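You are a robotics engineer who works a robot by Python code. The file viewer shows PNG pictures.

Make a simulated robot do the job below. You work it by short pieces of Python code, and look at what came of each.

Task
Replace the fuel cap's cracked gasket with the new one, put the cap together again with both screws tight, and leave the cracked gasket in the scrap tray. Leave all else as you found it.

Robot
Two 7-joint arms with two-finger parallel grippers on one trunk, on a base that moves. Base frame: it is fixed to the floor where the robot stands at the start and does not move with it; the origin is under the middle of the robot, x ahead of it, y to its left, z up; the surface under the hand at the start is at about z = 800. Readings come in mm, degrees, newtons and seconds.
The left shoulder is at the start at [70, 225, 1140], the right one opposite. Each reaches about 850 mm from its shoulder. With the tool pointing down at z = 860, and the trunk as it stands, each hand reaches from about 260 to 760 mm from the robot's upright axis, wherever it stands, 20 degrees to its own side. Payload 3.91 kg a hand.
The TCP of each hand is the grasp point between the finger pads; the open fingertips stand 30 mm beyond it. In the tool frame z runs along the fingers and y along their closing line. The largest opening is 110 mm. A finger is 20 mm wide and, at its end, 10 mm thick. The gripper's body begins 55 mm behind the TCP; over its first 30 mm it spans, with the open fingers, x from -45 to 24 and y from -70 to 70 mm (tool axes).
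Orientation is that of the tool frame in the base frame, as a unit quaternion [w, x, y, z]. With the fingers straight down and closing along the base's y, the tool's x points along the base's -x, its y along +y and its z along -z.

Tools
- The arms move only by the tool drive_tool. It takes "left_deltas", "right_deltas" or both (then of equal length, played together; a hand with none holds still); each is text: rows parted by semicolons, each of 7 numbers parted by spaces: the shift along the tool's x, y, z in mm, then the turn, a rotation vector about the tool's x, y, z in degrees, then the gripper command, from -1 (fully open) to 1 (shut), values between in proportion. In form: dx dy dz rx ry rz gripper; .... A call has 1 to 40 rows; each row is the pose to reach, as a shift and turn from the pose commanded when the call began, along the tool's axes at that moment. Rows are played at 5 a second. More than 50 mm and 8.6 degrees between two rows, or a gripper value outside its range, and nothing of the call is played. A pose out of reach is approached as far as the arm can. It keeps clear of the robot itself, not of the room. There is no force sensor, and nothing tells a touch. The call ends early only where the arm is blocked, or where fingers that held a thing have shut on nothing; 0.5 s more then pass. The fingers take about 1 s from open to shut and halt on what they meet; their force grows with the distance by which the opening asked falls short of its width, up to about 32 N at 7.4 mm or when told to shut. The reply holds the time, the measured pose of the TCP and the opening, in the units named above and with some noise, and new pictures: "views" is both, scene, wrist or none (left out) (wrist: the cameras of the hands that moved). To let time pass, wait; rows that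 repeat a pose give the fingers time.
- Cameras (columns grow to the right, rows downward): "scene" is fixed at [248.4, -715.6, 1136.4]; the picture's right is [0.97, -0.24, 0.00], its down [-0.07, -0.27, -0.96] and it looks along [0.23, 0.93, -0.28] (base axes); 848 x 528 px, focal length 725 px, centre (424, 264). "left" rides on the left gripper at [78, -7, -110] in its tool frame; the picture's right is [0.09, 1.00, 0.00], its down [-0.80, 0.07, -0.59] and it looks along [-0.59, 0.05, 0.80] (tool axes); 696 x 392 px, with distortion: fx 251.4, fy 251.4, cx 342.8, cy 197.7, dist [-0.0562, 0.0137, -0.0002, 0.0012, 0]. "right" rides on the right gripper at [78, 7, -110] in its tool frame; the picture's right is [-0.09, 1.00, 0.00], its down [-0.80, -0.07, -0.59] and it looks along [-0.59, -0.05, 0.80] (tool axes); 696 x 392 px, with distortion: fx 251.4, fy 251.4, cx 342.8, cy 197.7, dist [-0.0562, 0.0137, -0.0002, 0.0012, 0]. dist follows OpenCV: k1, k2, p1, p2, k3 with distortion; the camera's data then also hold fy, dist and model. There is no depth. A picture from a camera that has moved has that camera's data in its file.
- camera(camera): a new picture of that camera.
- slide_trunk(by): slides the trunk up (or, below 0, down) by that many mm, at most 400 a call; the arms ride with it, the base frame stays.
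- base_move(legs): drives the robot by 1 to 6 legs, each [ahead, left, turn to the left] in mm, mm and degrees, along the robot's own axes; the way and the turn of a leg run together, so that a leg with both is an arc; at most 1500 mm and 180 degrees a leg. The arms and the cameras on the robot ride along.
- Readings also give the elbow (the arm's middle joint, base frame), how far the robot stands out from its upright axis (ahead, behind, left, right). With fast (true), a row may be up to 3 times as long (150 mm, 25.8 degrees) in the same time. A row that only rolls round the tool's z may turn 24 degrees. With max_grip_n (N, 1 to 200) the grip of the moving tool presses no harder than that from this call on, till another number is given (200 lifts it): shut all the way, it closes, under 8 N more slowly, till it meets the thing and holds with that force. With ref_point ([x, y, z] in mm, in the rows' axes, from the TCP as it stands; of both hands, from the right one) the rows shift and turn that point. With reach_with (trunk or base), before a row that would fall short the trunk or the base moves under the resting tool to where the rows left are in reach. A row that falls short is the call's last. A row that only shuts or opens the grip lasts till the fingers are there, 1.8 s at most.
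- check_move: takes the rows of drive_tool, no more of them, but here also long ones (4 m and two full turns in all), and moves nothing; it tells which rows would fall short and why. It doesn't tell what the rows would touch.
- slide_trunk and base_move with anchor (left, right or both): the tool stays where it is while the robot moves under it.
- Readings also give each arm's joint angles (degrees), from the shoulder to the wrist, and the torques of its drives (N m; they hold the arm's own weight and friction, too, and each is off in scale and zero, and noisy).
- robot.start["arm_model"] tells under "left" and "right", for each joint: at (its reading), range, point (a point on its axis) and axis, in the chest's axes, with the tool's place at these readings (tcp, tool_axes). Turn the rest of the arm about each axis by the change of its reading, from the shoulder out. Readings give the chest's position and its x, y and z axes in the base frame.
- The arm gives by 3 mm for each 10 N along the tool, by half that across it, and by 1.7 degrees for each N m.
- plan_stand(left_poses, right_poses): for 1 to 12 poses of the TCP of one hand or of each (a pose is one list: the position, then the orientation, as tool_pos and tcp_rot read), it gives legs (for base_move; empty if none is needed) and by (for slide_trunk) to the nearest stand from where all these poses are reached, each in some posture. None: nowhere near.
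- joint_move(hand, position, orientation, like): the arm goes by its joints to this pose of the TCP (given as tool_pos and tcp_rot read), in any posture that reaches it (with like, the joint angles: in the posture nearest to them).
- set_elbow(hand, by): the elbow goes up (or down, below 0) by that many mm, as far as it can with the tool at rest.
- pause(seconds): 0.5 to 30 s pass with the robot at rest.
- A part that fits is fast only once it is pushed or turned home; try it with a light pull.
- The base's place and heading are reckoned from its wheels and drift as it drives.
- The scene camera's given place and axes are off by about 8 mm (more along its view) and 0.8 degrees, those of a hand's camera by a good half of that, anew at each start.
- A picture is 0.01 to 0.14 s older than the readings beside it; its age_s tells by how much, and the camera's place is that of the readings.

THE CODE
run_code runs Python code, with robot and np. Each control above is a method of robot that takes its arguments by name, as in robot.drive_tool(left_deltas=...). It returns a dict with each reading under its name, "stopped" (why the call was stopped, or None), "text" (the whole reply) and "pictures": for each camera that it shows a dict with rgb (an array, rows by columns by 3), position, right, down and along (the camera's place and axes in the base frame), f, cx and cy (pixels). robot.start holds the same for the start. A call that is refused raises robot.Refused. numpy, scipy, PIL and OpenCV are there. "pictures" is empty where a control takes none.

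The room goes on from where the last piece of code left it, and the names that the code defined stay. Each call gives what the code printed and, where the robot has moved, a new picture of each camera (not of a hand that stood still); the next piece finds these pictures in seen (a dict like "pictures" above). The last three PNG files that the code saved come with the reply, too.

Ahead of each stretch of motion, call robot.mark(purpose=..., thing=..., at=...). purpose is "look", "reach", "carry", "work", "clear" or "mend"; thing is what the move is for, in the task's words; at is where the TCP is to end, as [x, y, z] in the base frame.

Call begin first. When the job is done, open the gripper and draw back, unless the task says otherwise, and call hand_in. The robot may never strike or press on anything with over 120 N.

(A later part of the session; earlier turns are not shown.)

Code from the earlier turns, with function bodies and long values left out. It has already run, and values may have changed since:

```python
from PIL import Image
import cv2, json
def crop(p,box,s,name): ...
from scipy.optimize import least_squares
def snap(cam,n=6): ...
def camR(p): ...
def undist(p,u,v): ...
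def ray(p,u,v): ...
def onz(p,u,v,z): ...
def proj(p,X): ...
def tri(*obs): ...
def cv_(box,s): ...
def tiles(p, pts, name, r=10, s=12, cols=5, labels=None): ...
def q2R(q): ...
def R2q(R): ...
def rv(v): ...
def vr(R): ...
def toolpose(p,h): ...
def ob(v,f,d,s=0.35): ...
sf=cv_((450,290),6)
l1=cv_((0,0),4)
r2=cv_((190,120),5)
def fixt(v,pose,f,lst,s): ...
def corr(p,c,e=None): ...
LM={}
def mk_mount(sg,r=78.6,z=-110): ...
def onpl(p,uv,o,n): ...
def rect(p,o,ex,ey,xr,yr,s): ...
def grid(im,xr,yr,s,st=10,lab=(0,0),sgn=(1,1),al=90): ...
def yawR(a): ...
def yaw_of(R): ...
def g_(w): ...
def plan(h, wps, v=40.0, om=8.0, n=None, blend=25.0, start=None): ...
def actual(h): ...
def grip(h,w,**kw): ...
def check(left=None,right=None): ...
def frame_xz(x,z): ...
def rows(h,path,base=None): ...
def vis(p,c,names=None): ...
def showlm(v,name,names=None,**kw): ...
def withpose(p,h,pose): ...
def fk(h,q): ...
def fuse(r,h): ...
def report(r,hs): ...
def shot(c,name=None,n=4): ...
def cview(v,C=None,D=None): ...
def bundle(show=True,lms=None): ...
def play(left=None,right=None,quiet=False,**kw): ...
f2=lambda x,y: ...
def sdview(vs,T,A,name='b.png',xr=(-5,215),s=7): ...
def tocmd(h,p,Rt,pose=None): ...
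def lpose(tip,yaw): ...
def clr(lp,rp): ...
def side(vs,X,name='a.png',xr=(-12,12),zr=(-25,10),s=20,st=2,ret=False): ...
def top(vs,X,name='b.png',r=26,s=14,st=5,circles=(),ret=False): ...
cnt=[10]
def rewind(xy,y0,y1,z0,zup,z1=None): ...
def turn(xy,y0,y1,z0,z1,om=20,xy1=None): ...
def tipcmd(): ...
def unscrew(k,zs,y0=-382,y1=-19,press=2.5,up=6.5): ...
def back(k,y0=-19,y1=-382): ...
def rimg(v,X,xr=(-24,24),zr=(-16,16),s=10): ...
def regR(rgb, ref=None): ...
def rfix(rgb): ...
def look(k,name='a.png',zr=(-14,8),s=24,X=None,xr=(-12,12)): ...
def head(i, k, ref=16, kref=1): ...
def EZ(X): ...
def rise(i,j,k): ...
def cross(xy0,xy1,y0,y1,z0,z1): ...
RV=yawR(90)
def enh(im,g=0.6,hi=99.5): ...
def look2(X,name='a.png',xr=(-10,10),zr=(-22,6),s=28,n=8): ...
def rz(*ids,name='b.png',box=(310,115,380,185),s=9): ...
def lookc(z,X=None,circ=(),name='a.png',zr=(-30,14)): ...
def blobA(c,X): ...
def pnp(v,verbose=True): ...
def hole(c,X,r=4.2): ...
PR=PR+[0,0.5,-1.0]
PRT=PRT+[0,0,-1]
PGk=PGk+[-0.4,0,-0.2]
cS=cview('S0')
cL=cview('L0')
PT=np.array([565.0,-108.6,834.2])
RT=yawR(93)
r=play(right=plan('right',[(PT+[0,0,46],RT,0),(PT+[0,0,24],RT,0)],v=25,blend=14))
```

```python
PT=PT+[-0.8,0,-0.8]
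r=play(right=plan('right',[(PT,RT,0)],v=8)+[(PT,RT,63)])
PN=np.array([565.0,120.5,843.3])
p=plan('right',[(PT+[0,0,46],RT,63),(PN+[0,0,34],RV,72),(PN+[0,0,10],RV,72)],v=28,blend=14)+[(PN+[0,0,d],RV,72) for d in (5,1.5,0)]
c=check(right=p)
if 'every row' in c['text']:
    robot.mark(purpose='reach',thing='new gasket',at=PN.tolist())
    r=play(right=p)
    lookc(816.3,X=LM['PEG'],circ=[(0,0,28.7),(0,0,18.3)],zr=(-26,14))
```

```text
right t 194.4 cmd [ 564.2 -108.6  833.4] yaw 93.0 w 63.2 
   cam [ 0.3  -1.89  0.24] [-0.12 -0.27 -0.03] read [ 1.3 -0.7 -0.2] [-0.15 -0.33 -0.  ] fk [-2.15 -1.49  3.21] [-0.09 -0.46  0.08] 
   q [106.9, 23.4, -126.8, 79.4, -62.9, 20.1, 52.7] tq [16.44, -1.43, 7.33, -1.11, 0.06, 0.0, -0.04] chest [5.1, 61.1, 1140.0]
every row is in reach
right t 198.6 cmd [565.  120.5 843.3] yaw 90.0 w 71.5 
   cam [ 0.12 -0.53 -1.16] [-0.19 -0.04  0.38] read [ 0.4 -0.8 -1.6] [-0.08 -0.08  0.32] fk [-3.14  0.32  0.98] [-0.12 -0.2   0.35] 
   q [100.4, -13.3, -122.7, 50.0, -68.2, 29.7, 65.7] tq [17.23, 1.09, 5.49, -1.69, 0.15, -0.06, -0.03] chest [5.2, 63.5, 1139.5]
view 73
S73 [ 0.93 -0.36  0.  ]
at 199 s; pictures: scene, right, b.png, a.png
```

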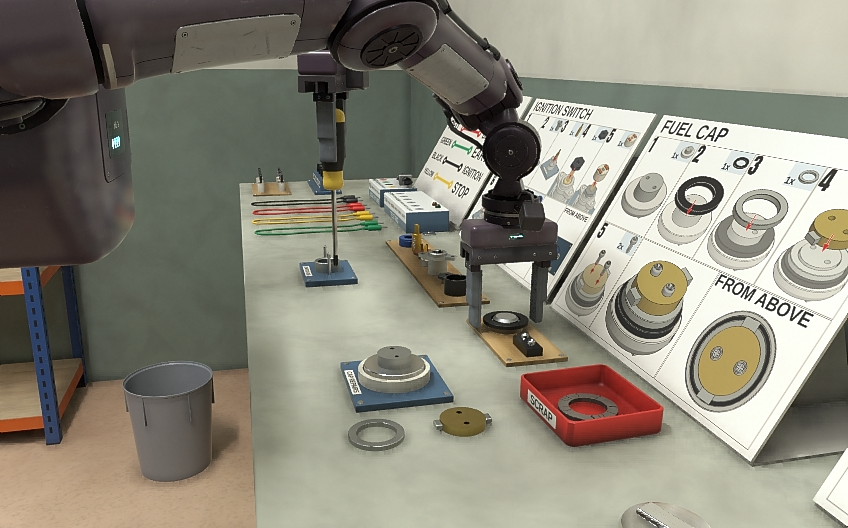

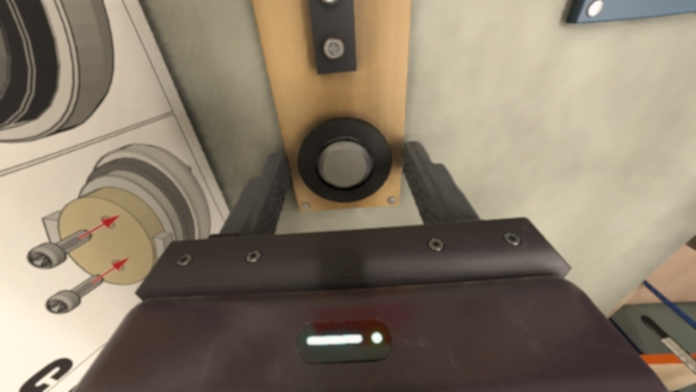

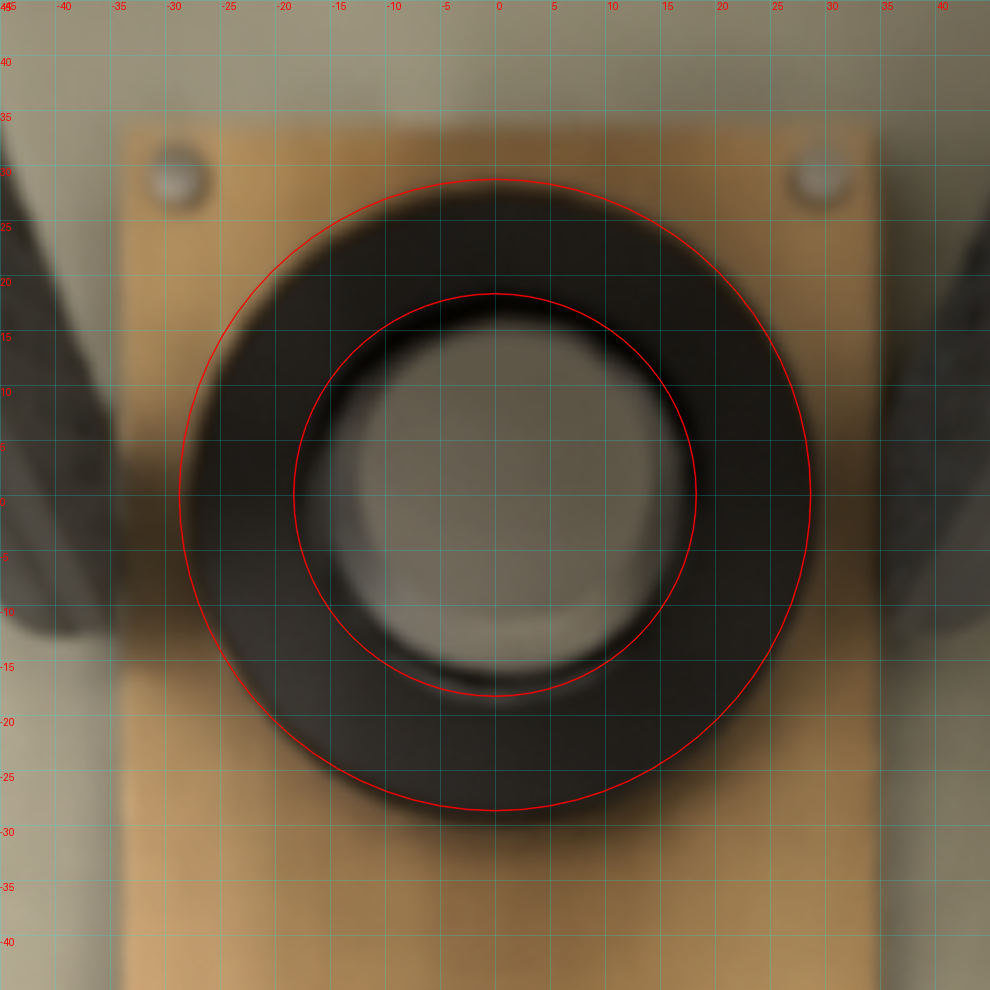

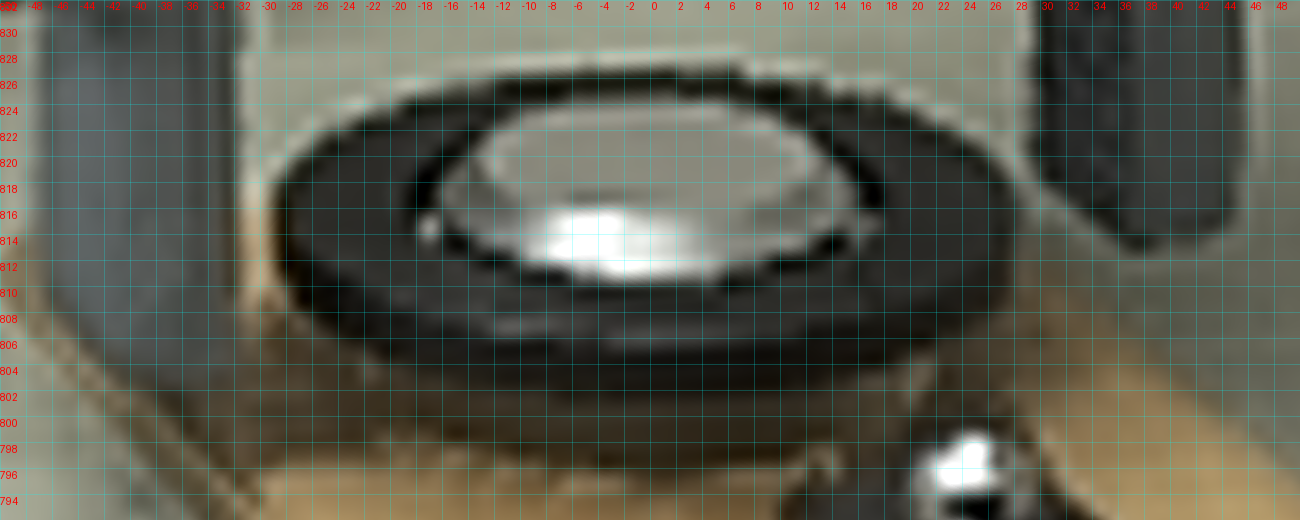

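```python
PN=PN+[-0.2,0.2,1.7]
r=play(right=[(PN,RV,66),(PN,RV,0)],max_grip_n=20)
lookc(816.3,X=LM['PEG'],circ=[(0,0,28.7),(0,0,18.3)],zr=(-26,14),name='c.png')
if 54<r['right_width']<60:
    robot.mark(purpose='carry',thing='new gasket',at=PGk.tolist())
    r=play(right=plan('right',[(PN+[0,0,16],RV,0)],v=7)); assert r['right_width']>54
    r=play(right=plan('right',[(PN+[-15,-10,42],RV,0),([395,1.5,884],RV,0),([395,1.5,876],RV,0)],v=25,blend=10)+[(np.array([395,1.5,z]),RV,0) for z in (873,871)])
    lookc(844,circ=[(0,0,28.7),(0,0,18.3)],zr=(-26,22)); pnp('R%d'%cnt[0])
```

```text
right t 199.8 cmd [564.8 120.7 845. ] yaw 90.0 w 55.9 
   cam [ 0.99 -0.97  0.32] [ 0.02  0.04 -0.09] read [ 0.6 -1.9  0.6] [0.08 0.24 0.  ] fk [-3.18 -0.36  1.67] [0.02 0.01 0.04] 
   q [100.6, -13.1, -122.4, 50.1, -68.5, 29.9, 65.8] tq [16.47, -0.13, 5.08, -2.33, 0.13, 0.04, -0.05] chest [5.3, 63.3, 1139.5]
view 74
S74 [ 0.93 -0.36  0.  ]
right t 201.1 cmd [564.8 120.7 861. ] yaw 90.0 w 55.3 
   cam [ 0.37 -0.88 -0.76] [-0.03  0.16 -0.16] read [-0.6 -1.5  0.2] [ 0.08  0.24 -0.16] fk [-3.29 -1.14  1.33] [-0.01 -0.02 -0.11] 
   q [102.3, -12.6, -121.4, 50.9, -69.9, 30.5, 65.6] tq [17.17, 0.79, 4.7, -2.13, 0.06, 0.08, -0.07] chest [5.2, 63.3, 1139.5]
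right t 204.3 cmd [395.    1.5 871. ] yaw 90.0 w 55.3 
   cam [-1.59 -1.4   0.24] [-0.04  0.   -0.11] read [-0.6 -2.1  0. ] [0. 0. 0.] fk [-4.5  -3.15  1.94] [-0.05 -0.2  -0.07] 
   q [109.0, 24.0, -111.2, 115.1, -70.8, 10.0, 89.5] tq [12.79, -0.35, 7.84, 0.08, 0.12, 0.07, -0.01] chest [4.5, 60.8, 1140.4]
view 75
S75 [ 0.98 -0.2   0.  ]
R75 ['A1', 'A3'] d [-0.32  0.34  0.2   0.   -0.    0.04] cost 0.6 tcp [393.59   0.09 871.32] tips [393.59   0.07 841.32] yaw 89.98
at 204 s; pictures: scene, right, c.png, b.png, a.png
```

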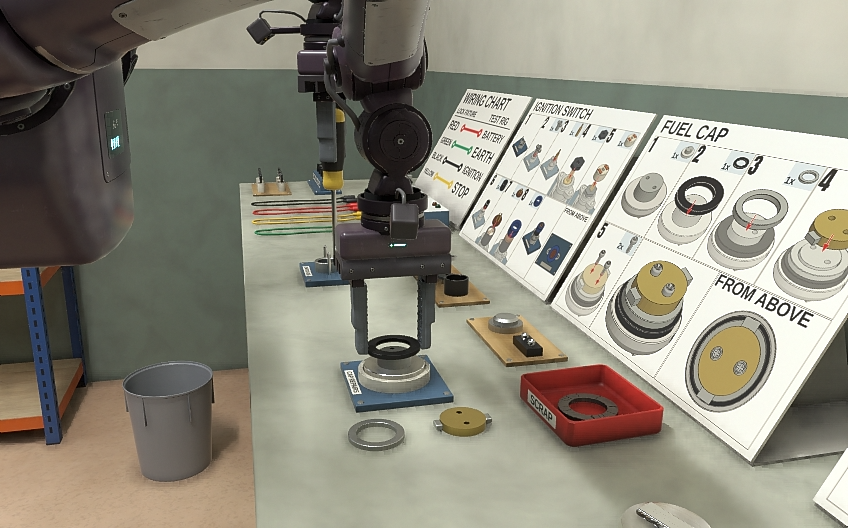

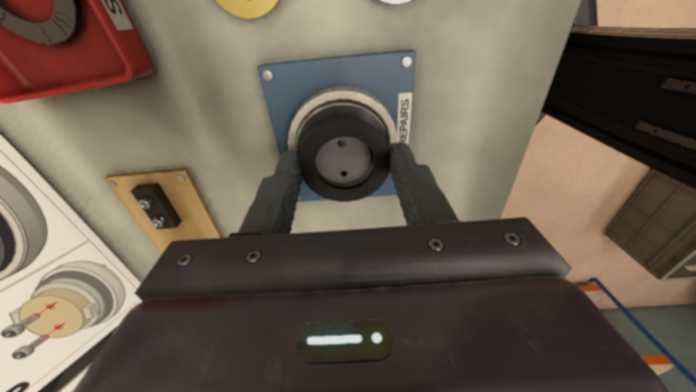

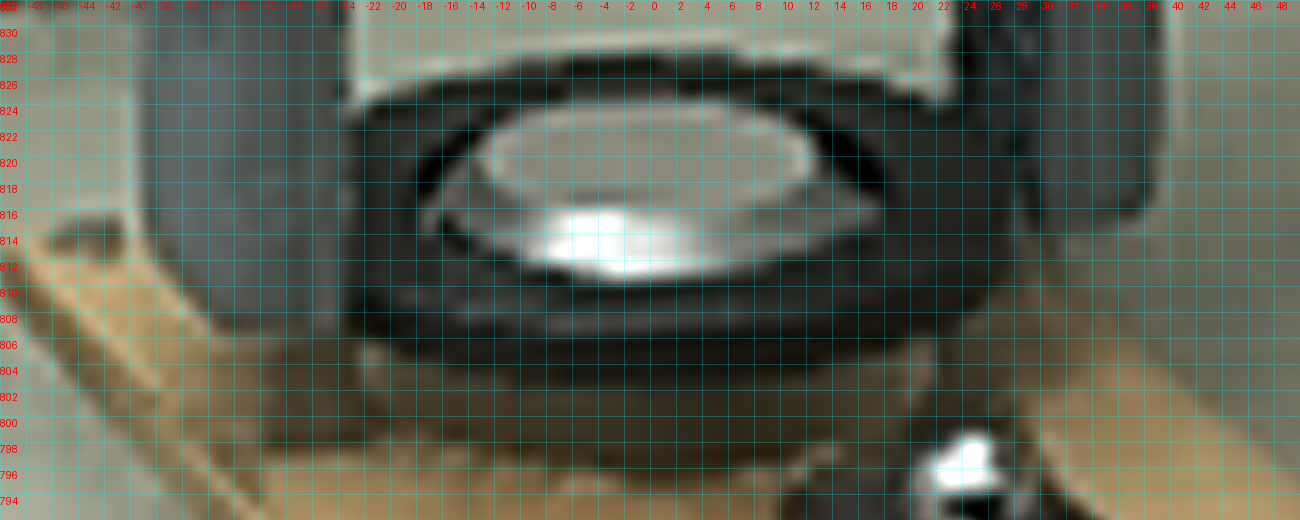

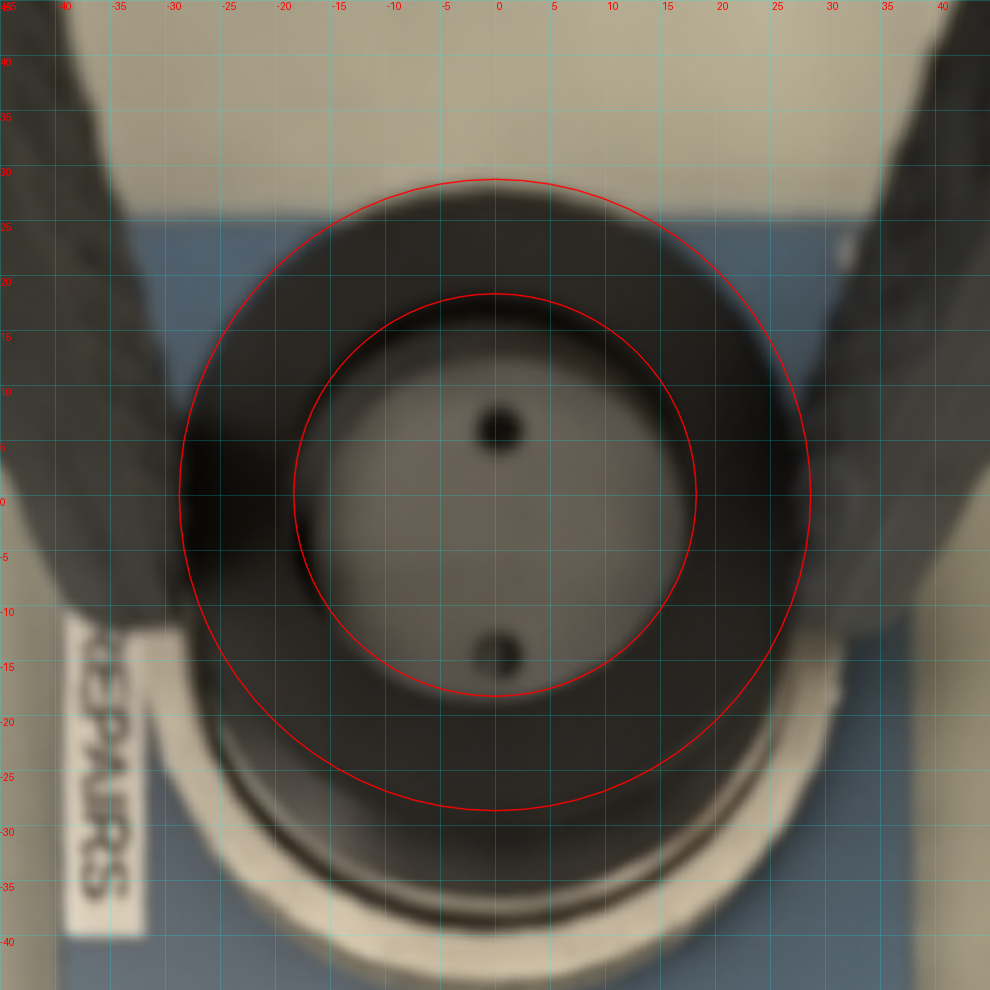

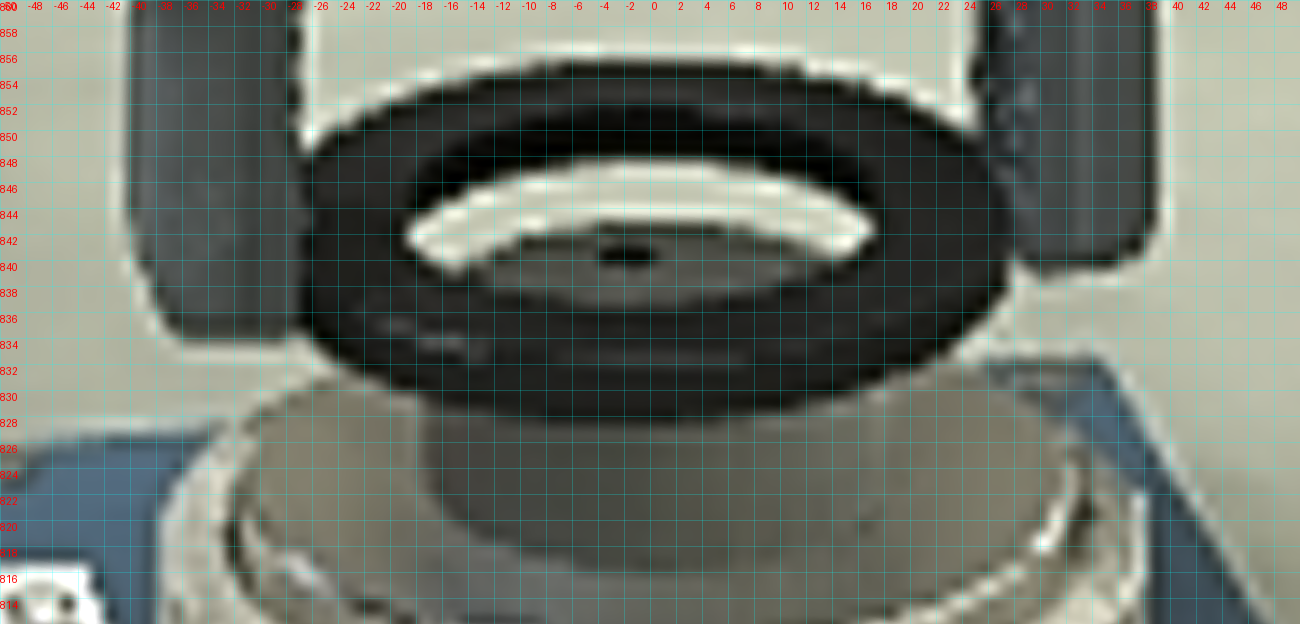

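```python
def circ(c,X,r0,angs,pol=0,w=1.6):
    X=np.array(X,float); pts=[]
    for a_ in np.radians(angs):
        e=np.array([np.cos(a_),np.sin(a_),0]); t=np.array([-e[1],e[0],0])
        im=rect(c,X+e*r0,e,t,(-w-.5,w+.5),(-.8,.8),10).astype(float).mean(0)
        g=np.gradient(cv2.GaussianBlur(im,(1,0),sigmaX=.01,sigmaY=2),axis=0); m=np.linalg.norm(g,axis=1) if pol==0 else pol*g.sum(1)
        k=5+np.argmax(m[5:-5]); pts.append((X+e*(r0-w-.5+(k+.5)/10))[:2])
    pts=np.array(pts); s=least_squares(lambda q:np.hypot(*(pts-q[:2]).T)-q[2],[X[0],X[1],r0],loss='soft_l1',f_scale=.15)
    return np.r_[s.x,np.median(np.abs(s.fun))]
def boss(v,z=835.8):
    h=np.array([hole(cview(v),[394.8,y,z]) for y in (-9.5,12.3)]); d=h[1]-h[0]
    print('holes',h[0][:2],h[1][:2],'centre',h.mean(0)[:2],'yaw %.2f'%np.degrees(np.arctan2(-d[0],d[1]))); return h
boss('R75'); print(circ(cview('R75'),[393.9,0.6,844],28.4,np.arange(35,146,5),1),circ(cview('R75'),[393.9,0.6,844],18.2,np.arange(205,336,5),-1))
PGn=np.array([395.9,2.2,855.0])
r=play(right=[(np.array([*PGn[:2],z]),RV,0) for z in (870,868,866,864.5)])
lookc(837.5,circ=[(0,0,28.7),(0,0,18.3)],zr=(-26,18)); pnp('R%d'%cnt[0]); boss('R%d'%cnt[0])
```

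```text
holes [394.85  -9.9 ] [394.92  12.29] centre [394.89   1.19] yaw -0.19
[393.73   0.4   29.06   0.06] [393.65   0.34  17.67   0.1 ]
right t 206.2 cmd [395.9   2.2 864.5] yaw 90.0 w 55.3 
   cam [-2.42 -1.33 -1.35] [-0.12 -0.13  0.01] read [-0.7 -2.2 -0.6] [0. 0. 0.] fk [-4.48 -2.87  0.73] [-0.04 -0.2  -0.11] 
   q [108.0, 23.6, -111.7, 114.5, -70.3, 9.0, 89.3] tq [12.46, -1.03, 7.61, 0.16, 0.2, 0.09, -0.03] chest [4.6, 60.8, 1140.4]
view 76
S76 [ 0.98 -0.2   0.  ]
R76 ['A1', 'A3'] d [-0.22  0.38  0.23  0.    0.    0.01] cost 0.2 tcp [394.12   0.82 863.76] tips [394.16   0.79 833.76] yaw 90.02
holes [394.52  -9.36] [394.44  12.26] centre [394.48   1.45] yaw 0.23
at 206 s; pictures: scene, right, b.png, a.png
```

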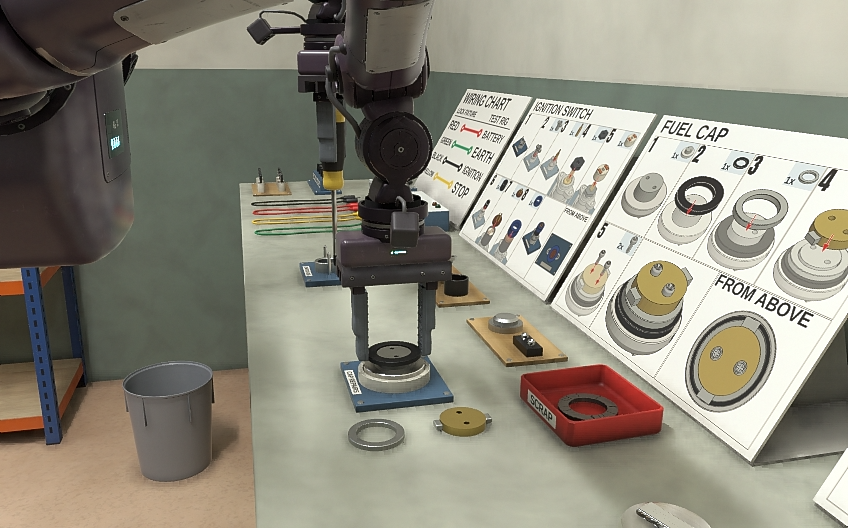

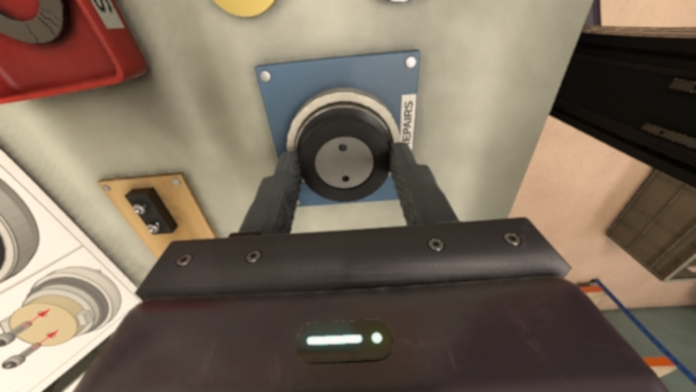

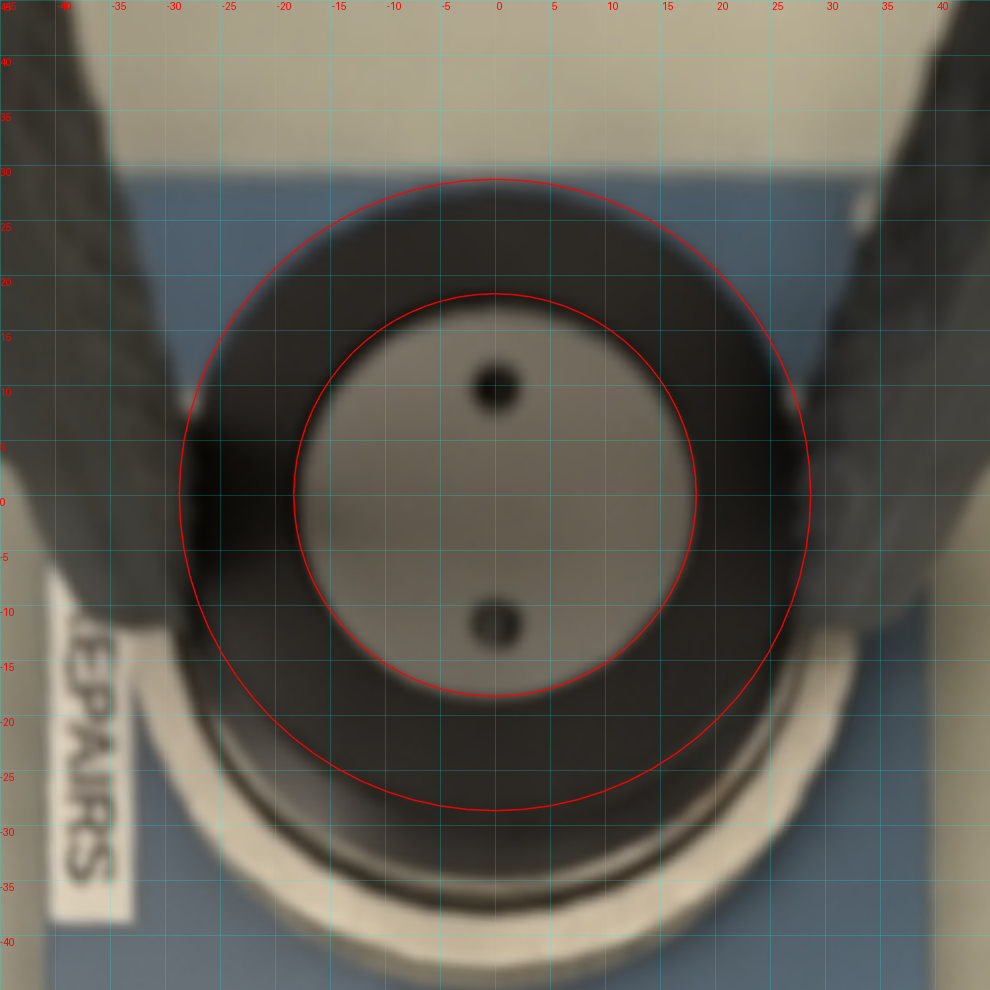

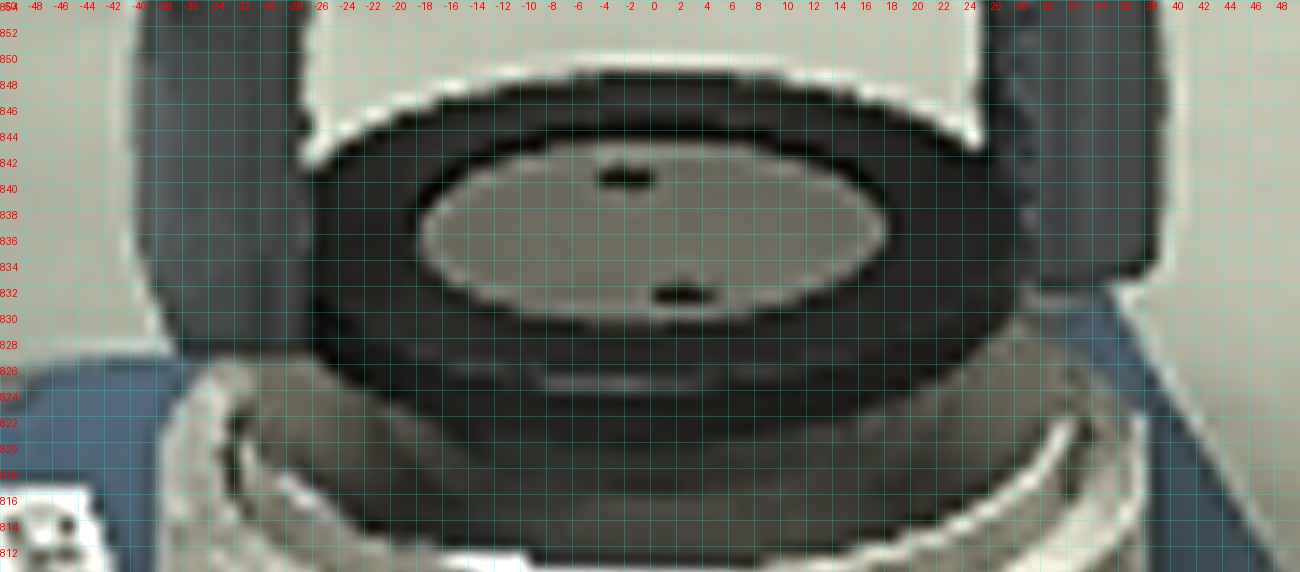

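```python
PGn=np.array([396.0,2.3,854.3])
r=play(right=[(np.array([*PGn[:2],z]),RV,0) for z in (862.5,860,857.5,855.5,854.3)])
lookc(828.6,circ=[(0,0,28.7),(0,0,18.3)],zr=(-26,14)); pnp('R%d'%cnt[0]); boss('R%d'%cnt[0])
```

```text
right t 207.2 cmd [396.    2.3 854.3] yaw 90.0 w 55.3 
   cam [-1.39 -1.42  0.3 ] [-0.06  0.17 -0.06] read [-0.5 -0.9  2.3] [-0.16  0.16  0.  ] fk [-4.13 -2.49  3.45] [-0.12 -0.13  0.03] 
   q [107.1, 23.1, -112.3, 113.8, -69.8, 8.2, 88.9] tq [11.34, -1.62, 7.34, 0.19, 0.74, -0.09, -0.05] chest [4.2, 60.5, 1140.5]
view 77
S77 [ 0.98 -0.2   0.  ]
R77 ['A1', 'A3'] d [ 0.02 -0.13  0.6  -0.01  0.   -0.01] cost 0.5 tcp [395.08   1.02 856.2 ] tips [394.99   0.95 826.2 ] yaw 89.96
holes [394.62  -9.32] [394.58  12.32] centre [394.6   1.5] yaw 0.11
at 207 s; pictures: scene, right, b.png, a.png
```

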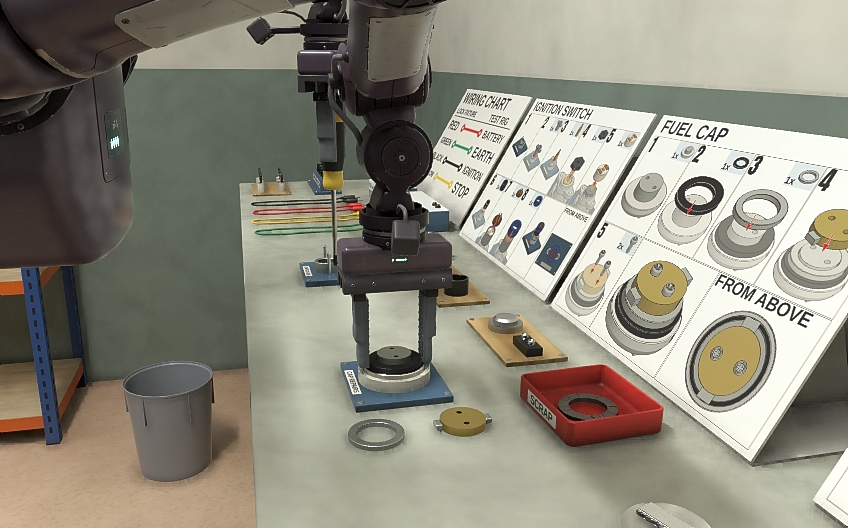

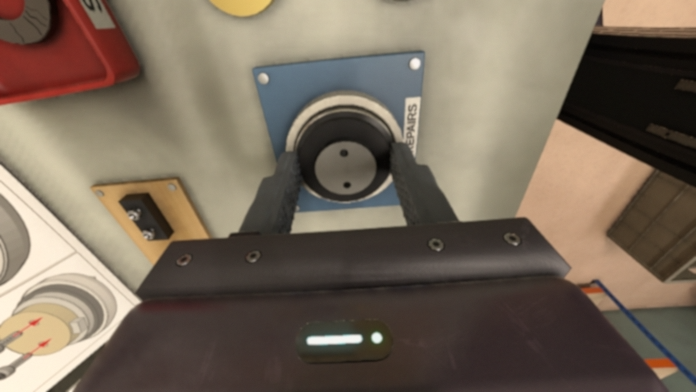

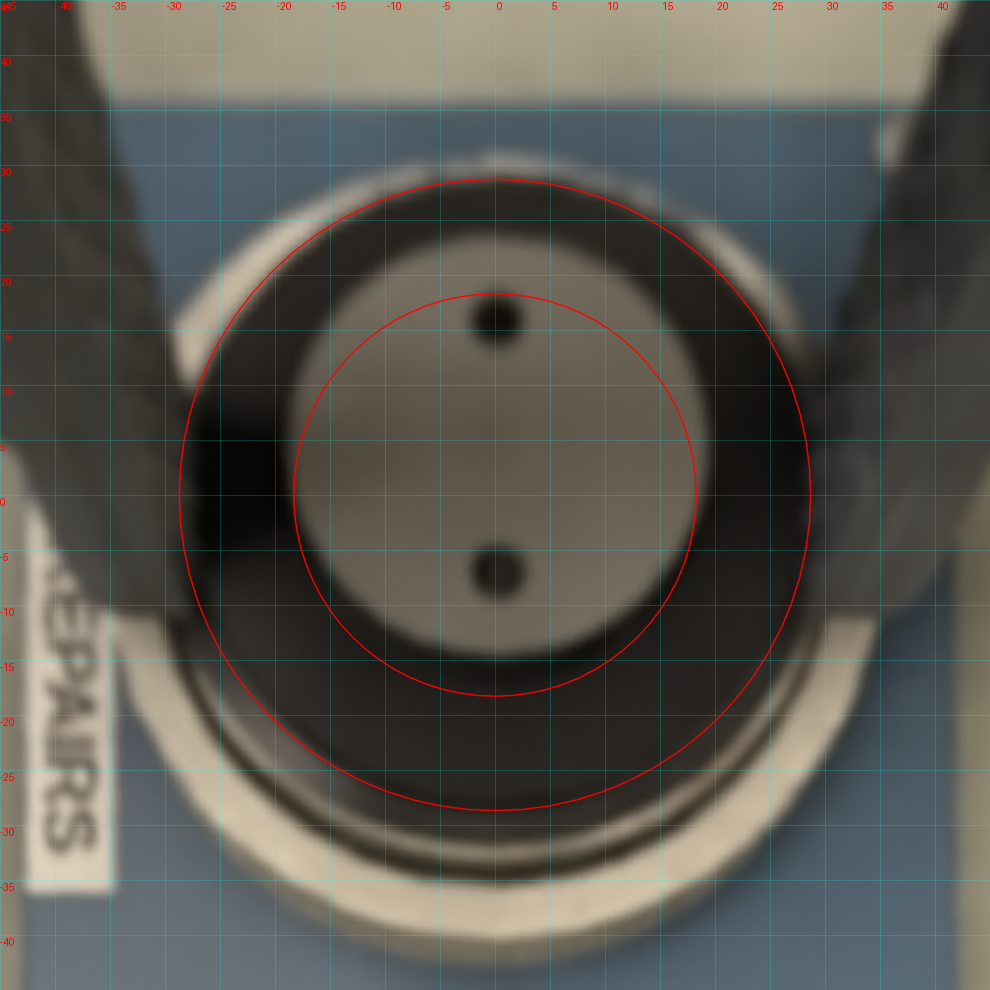

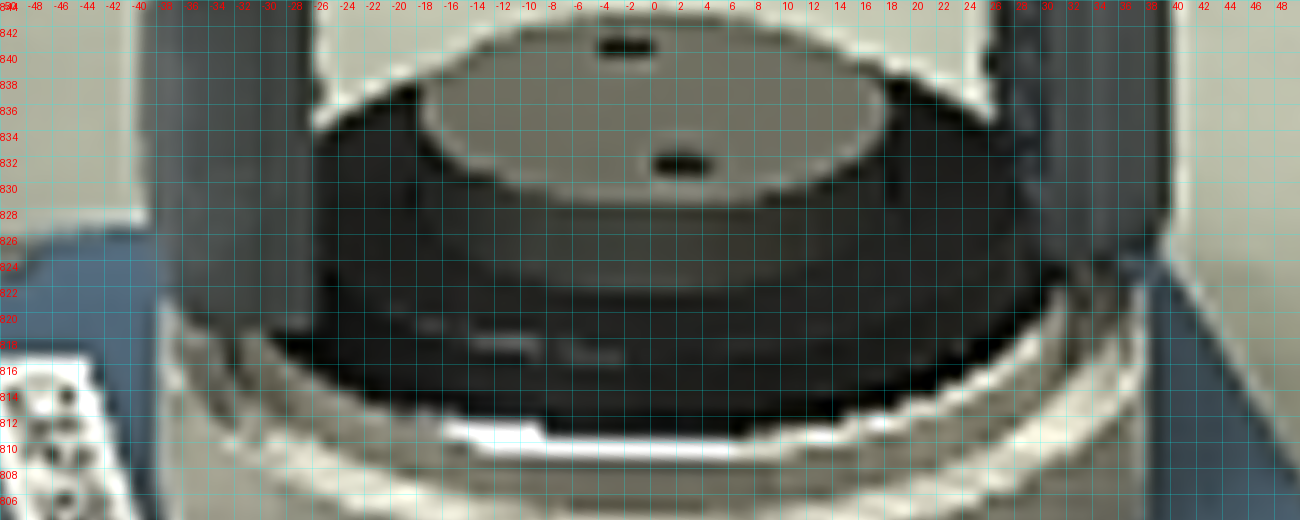

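```python
robot.mark(purpose='clear',thing='new gasket',at=(PGn+[0,0,28]).tolist())
r=play(right=[(PGn+[0,0,1.3],RV,0),(PGn+[0,0,1.3],RV,68)],quiet=True)
PRT=np.array([356,-102.3,831.0])
robot.mark(purpose='reach',thing='steel ring of the fuel cap',at=PRT.tolist())
r=play(right=plan('right',[(PGn+[0,0,30],RV,68),(PRT+[0,0,46],RV,64),(PRT+[0,0,10],RV,64)],v=25,blend=14)+[(PRT+[0,0,d],RV,64) for d in (5,1.5,0)])
lookc(804.3,X=PRT,circ=[(0,0,25.7),(0,0,18.3)],zr=(-26,14))
Image.fromarray(np.vstack([side([v],[394.5,1,820],xr=(-42,42),zr=(-26,14),s=13,ret=True) for v in ('S69','S%d'%cnt[0])])).save('c.png')
```

```text
right t 210.8 cmd [ 356.  -102.3  831. ] yaw 90.0 w 65.5 
   cam [-1.95 -0.97 -1.47] [-0.14 -0.2  -0.01] read [-1.9 -0.7 -1.5] [-0.08 -0.24  0.  ] fk [-5.08 -2.43  0.9 ] [-0.08 -0.39  0.03] 
   q [110.8, 43.2, -123.3, 128.7, -66.2, 0.1, 81.0] tq [10.66, -1.87, 6.53, 1.36, 0.16, -0.06, -0.03] chest [4.3, 60.3, 1140.0]
view 78
S78 [ 0.98 -0.17  0.  ]
at 211 s; pictures: scene, right, b.png, a.png, c.png
```

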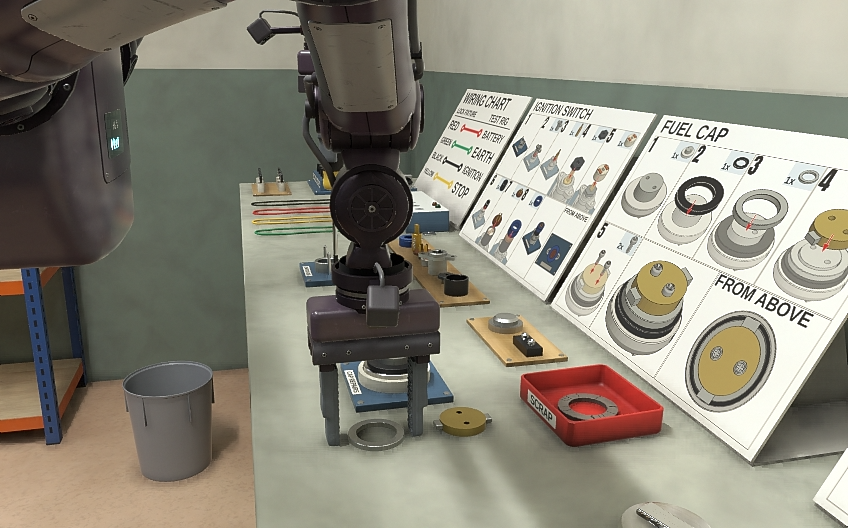

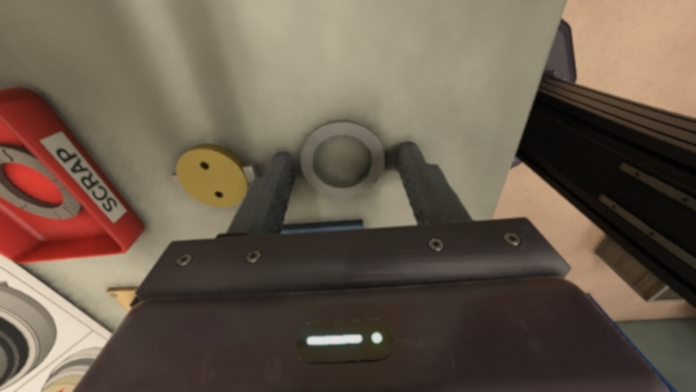

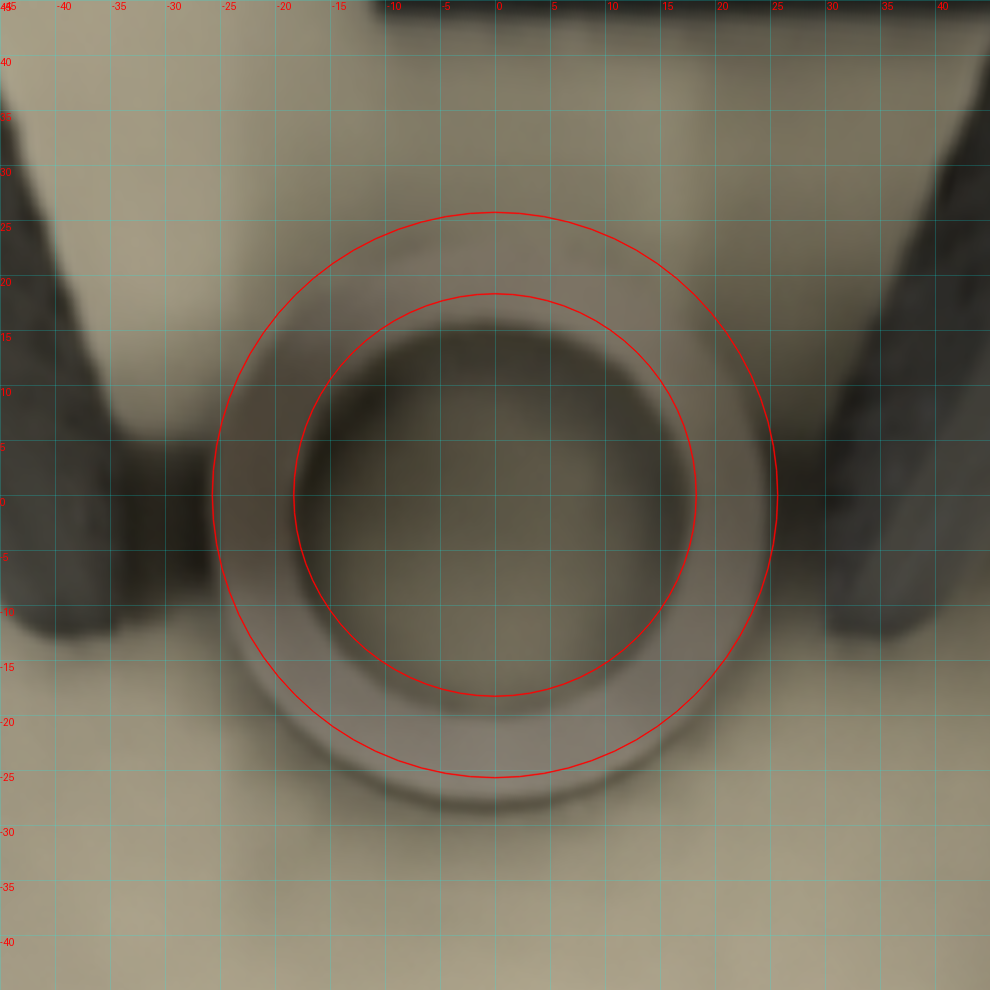

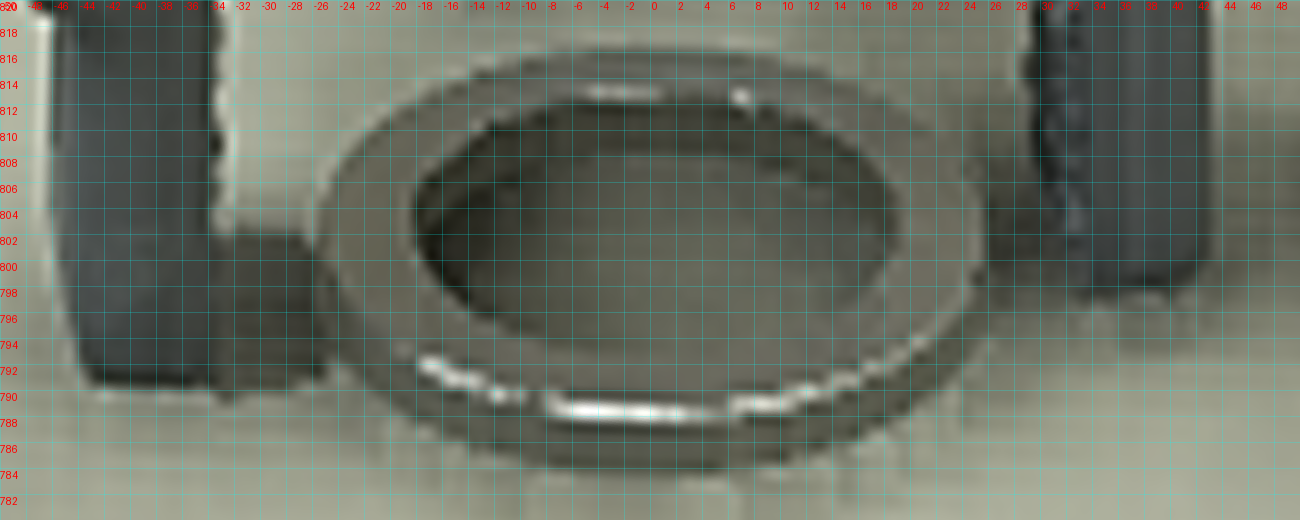

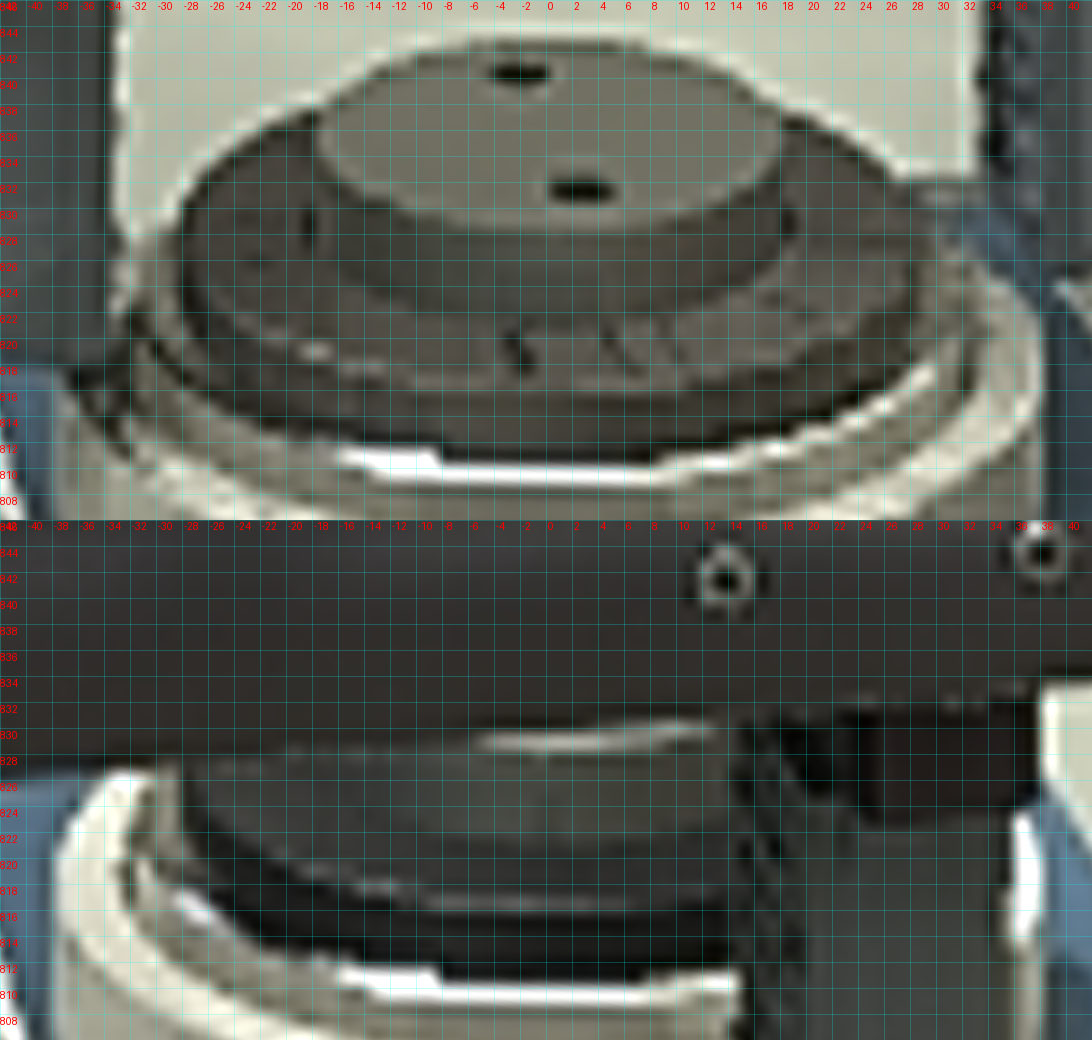

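```python
PRT=PRT+[1.5,-0.3,0.7]
r=play(right=[(PRT,RV,60),(PRT,RV,0)],max_grip_n=20)
if 48<r['right_width']<54:
    robot.mark(purpose='carry',thing='steel ring of the fuel cap',at=PR.tolist())
    r=play(right=plan('right',[(PRT+[0,0,52],RV,0),([395.4,1.8,884],RV,0),([395.4,1.8,876],RV,0)],v=20,blend=12)+[(np.array([395.4,1.8,z]),RV,0) for z in (873,871)])
    lookc(844,circ=[(0,0,25.7),(0,0,18.3)],zr=(-26,22)); pnp('R%d'%cnt[0]); boss('R%d'%cnt[0])
```

```text
right t 212.1 cmd [ 357.5 -102.6  831.7] yaw 90.0 w 49.5 
   cam [-0.34 -1.31 -1.44] [-0.11 -0.07 -0.05] read [-1.  -1.2 -0.9] [-0.08 -0.08  0.  ] fk [-3.29 -0.4   1.27] [-0.1  -0.24  0.01] 
   q [110.8, 43.1, -123.2, 128.0, -66.3, 0.6, 80.5] tq [10.16, -2.18, 6.52, 1.48, 0.3, 0.06, 0.01] chest [4.3, 62.4, 1140.5]
right t 215.0 cmd [395.4   1.8 871. ] yaw 90.0 w 49.5 
   cam [-0.09 -2.1  -0.61] [-0.15 -0.03 -0.01] read [ 0.3 -0.9 -0.6] [-0.16  0.   -0.16] fk [-2.96 -1.13  1.81] [-0.04 -0.31 -0.02] 
   q [111.9, 22.7, -114.2, 115.1, -67.7, 11.6, 90.3] tq [12.21, -0.73, 7.65, -0.08, 0.17, -0.14, 0.04] chest [4.5, 61.7, 1139.4]
view 79
S79 [ 0.98 -0.2   0.  ]
R79 ['A1', 'A3'] d [-0.48  0.45  0.48 -0.    0.    0.01] cost 0.7 tcp [395.03   0.75 870.88] tips [395.03   0.67 840.88] yaw 89.92
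holes [394.51  -9.48] [394.54  12.59] centre [394.53   1.55] yaw -0.06
at 215 s; pictures: scene, right, b.png, a.png
```

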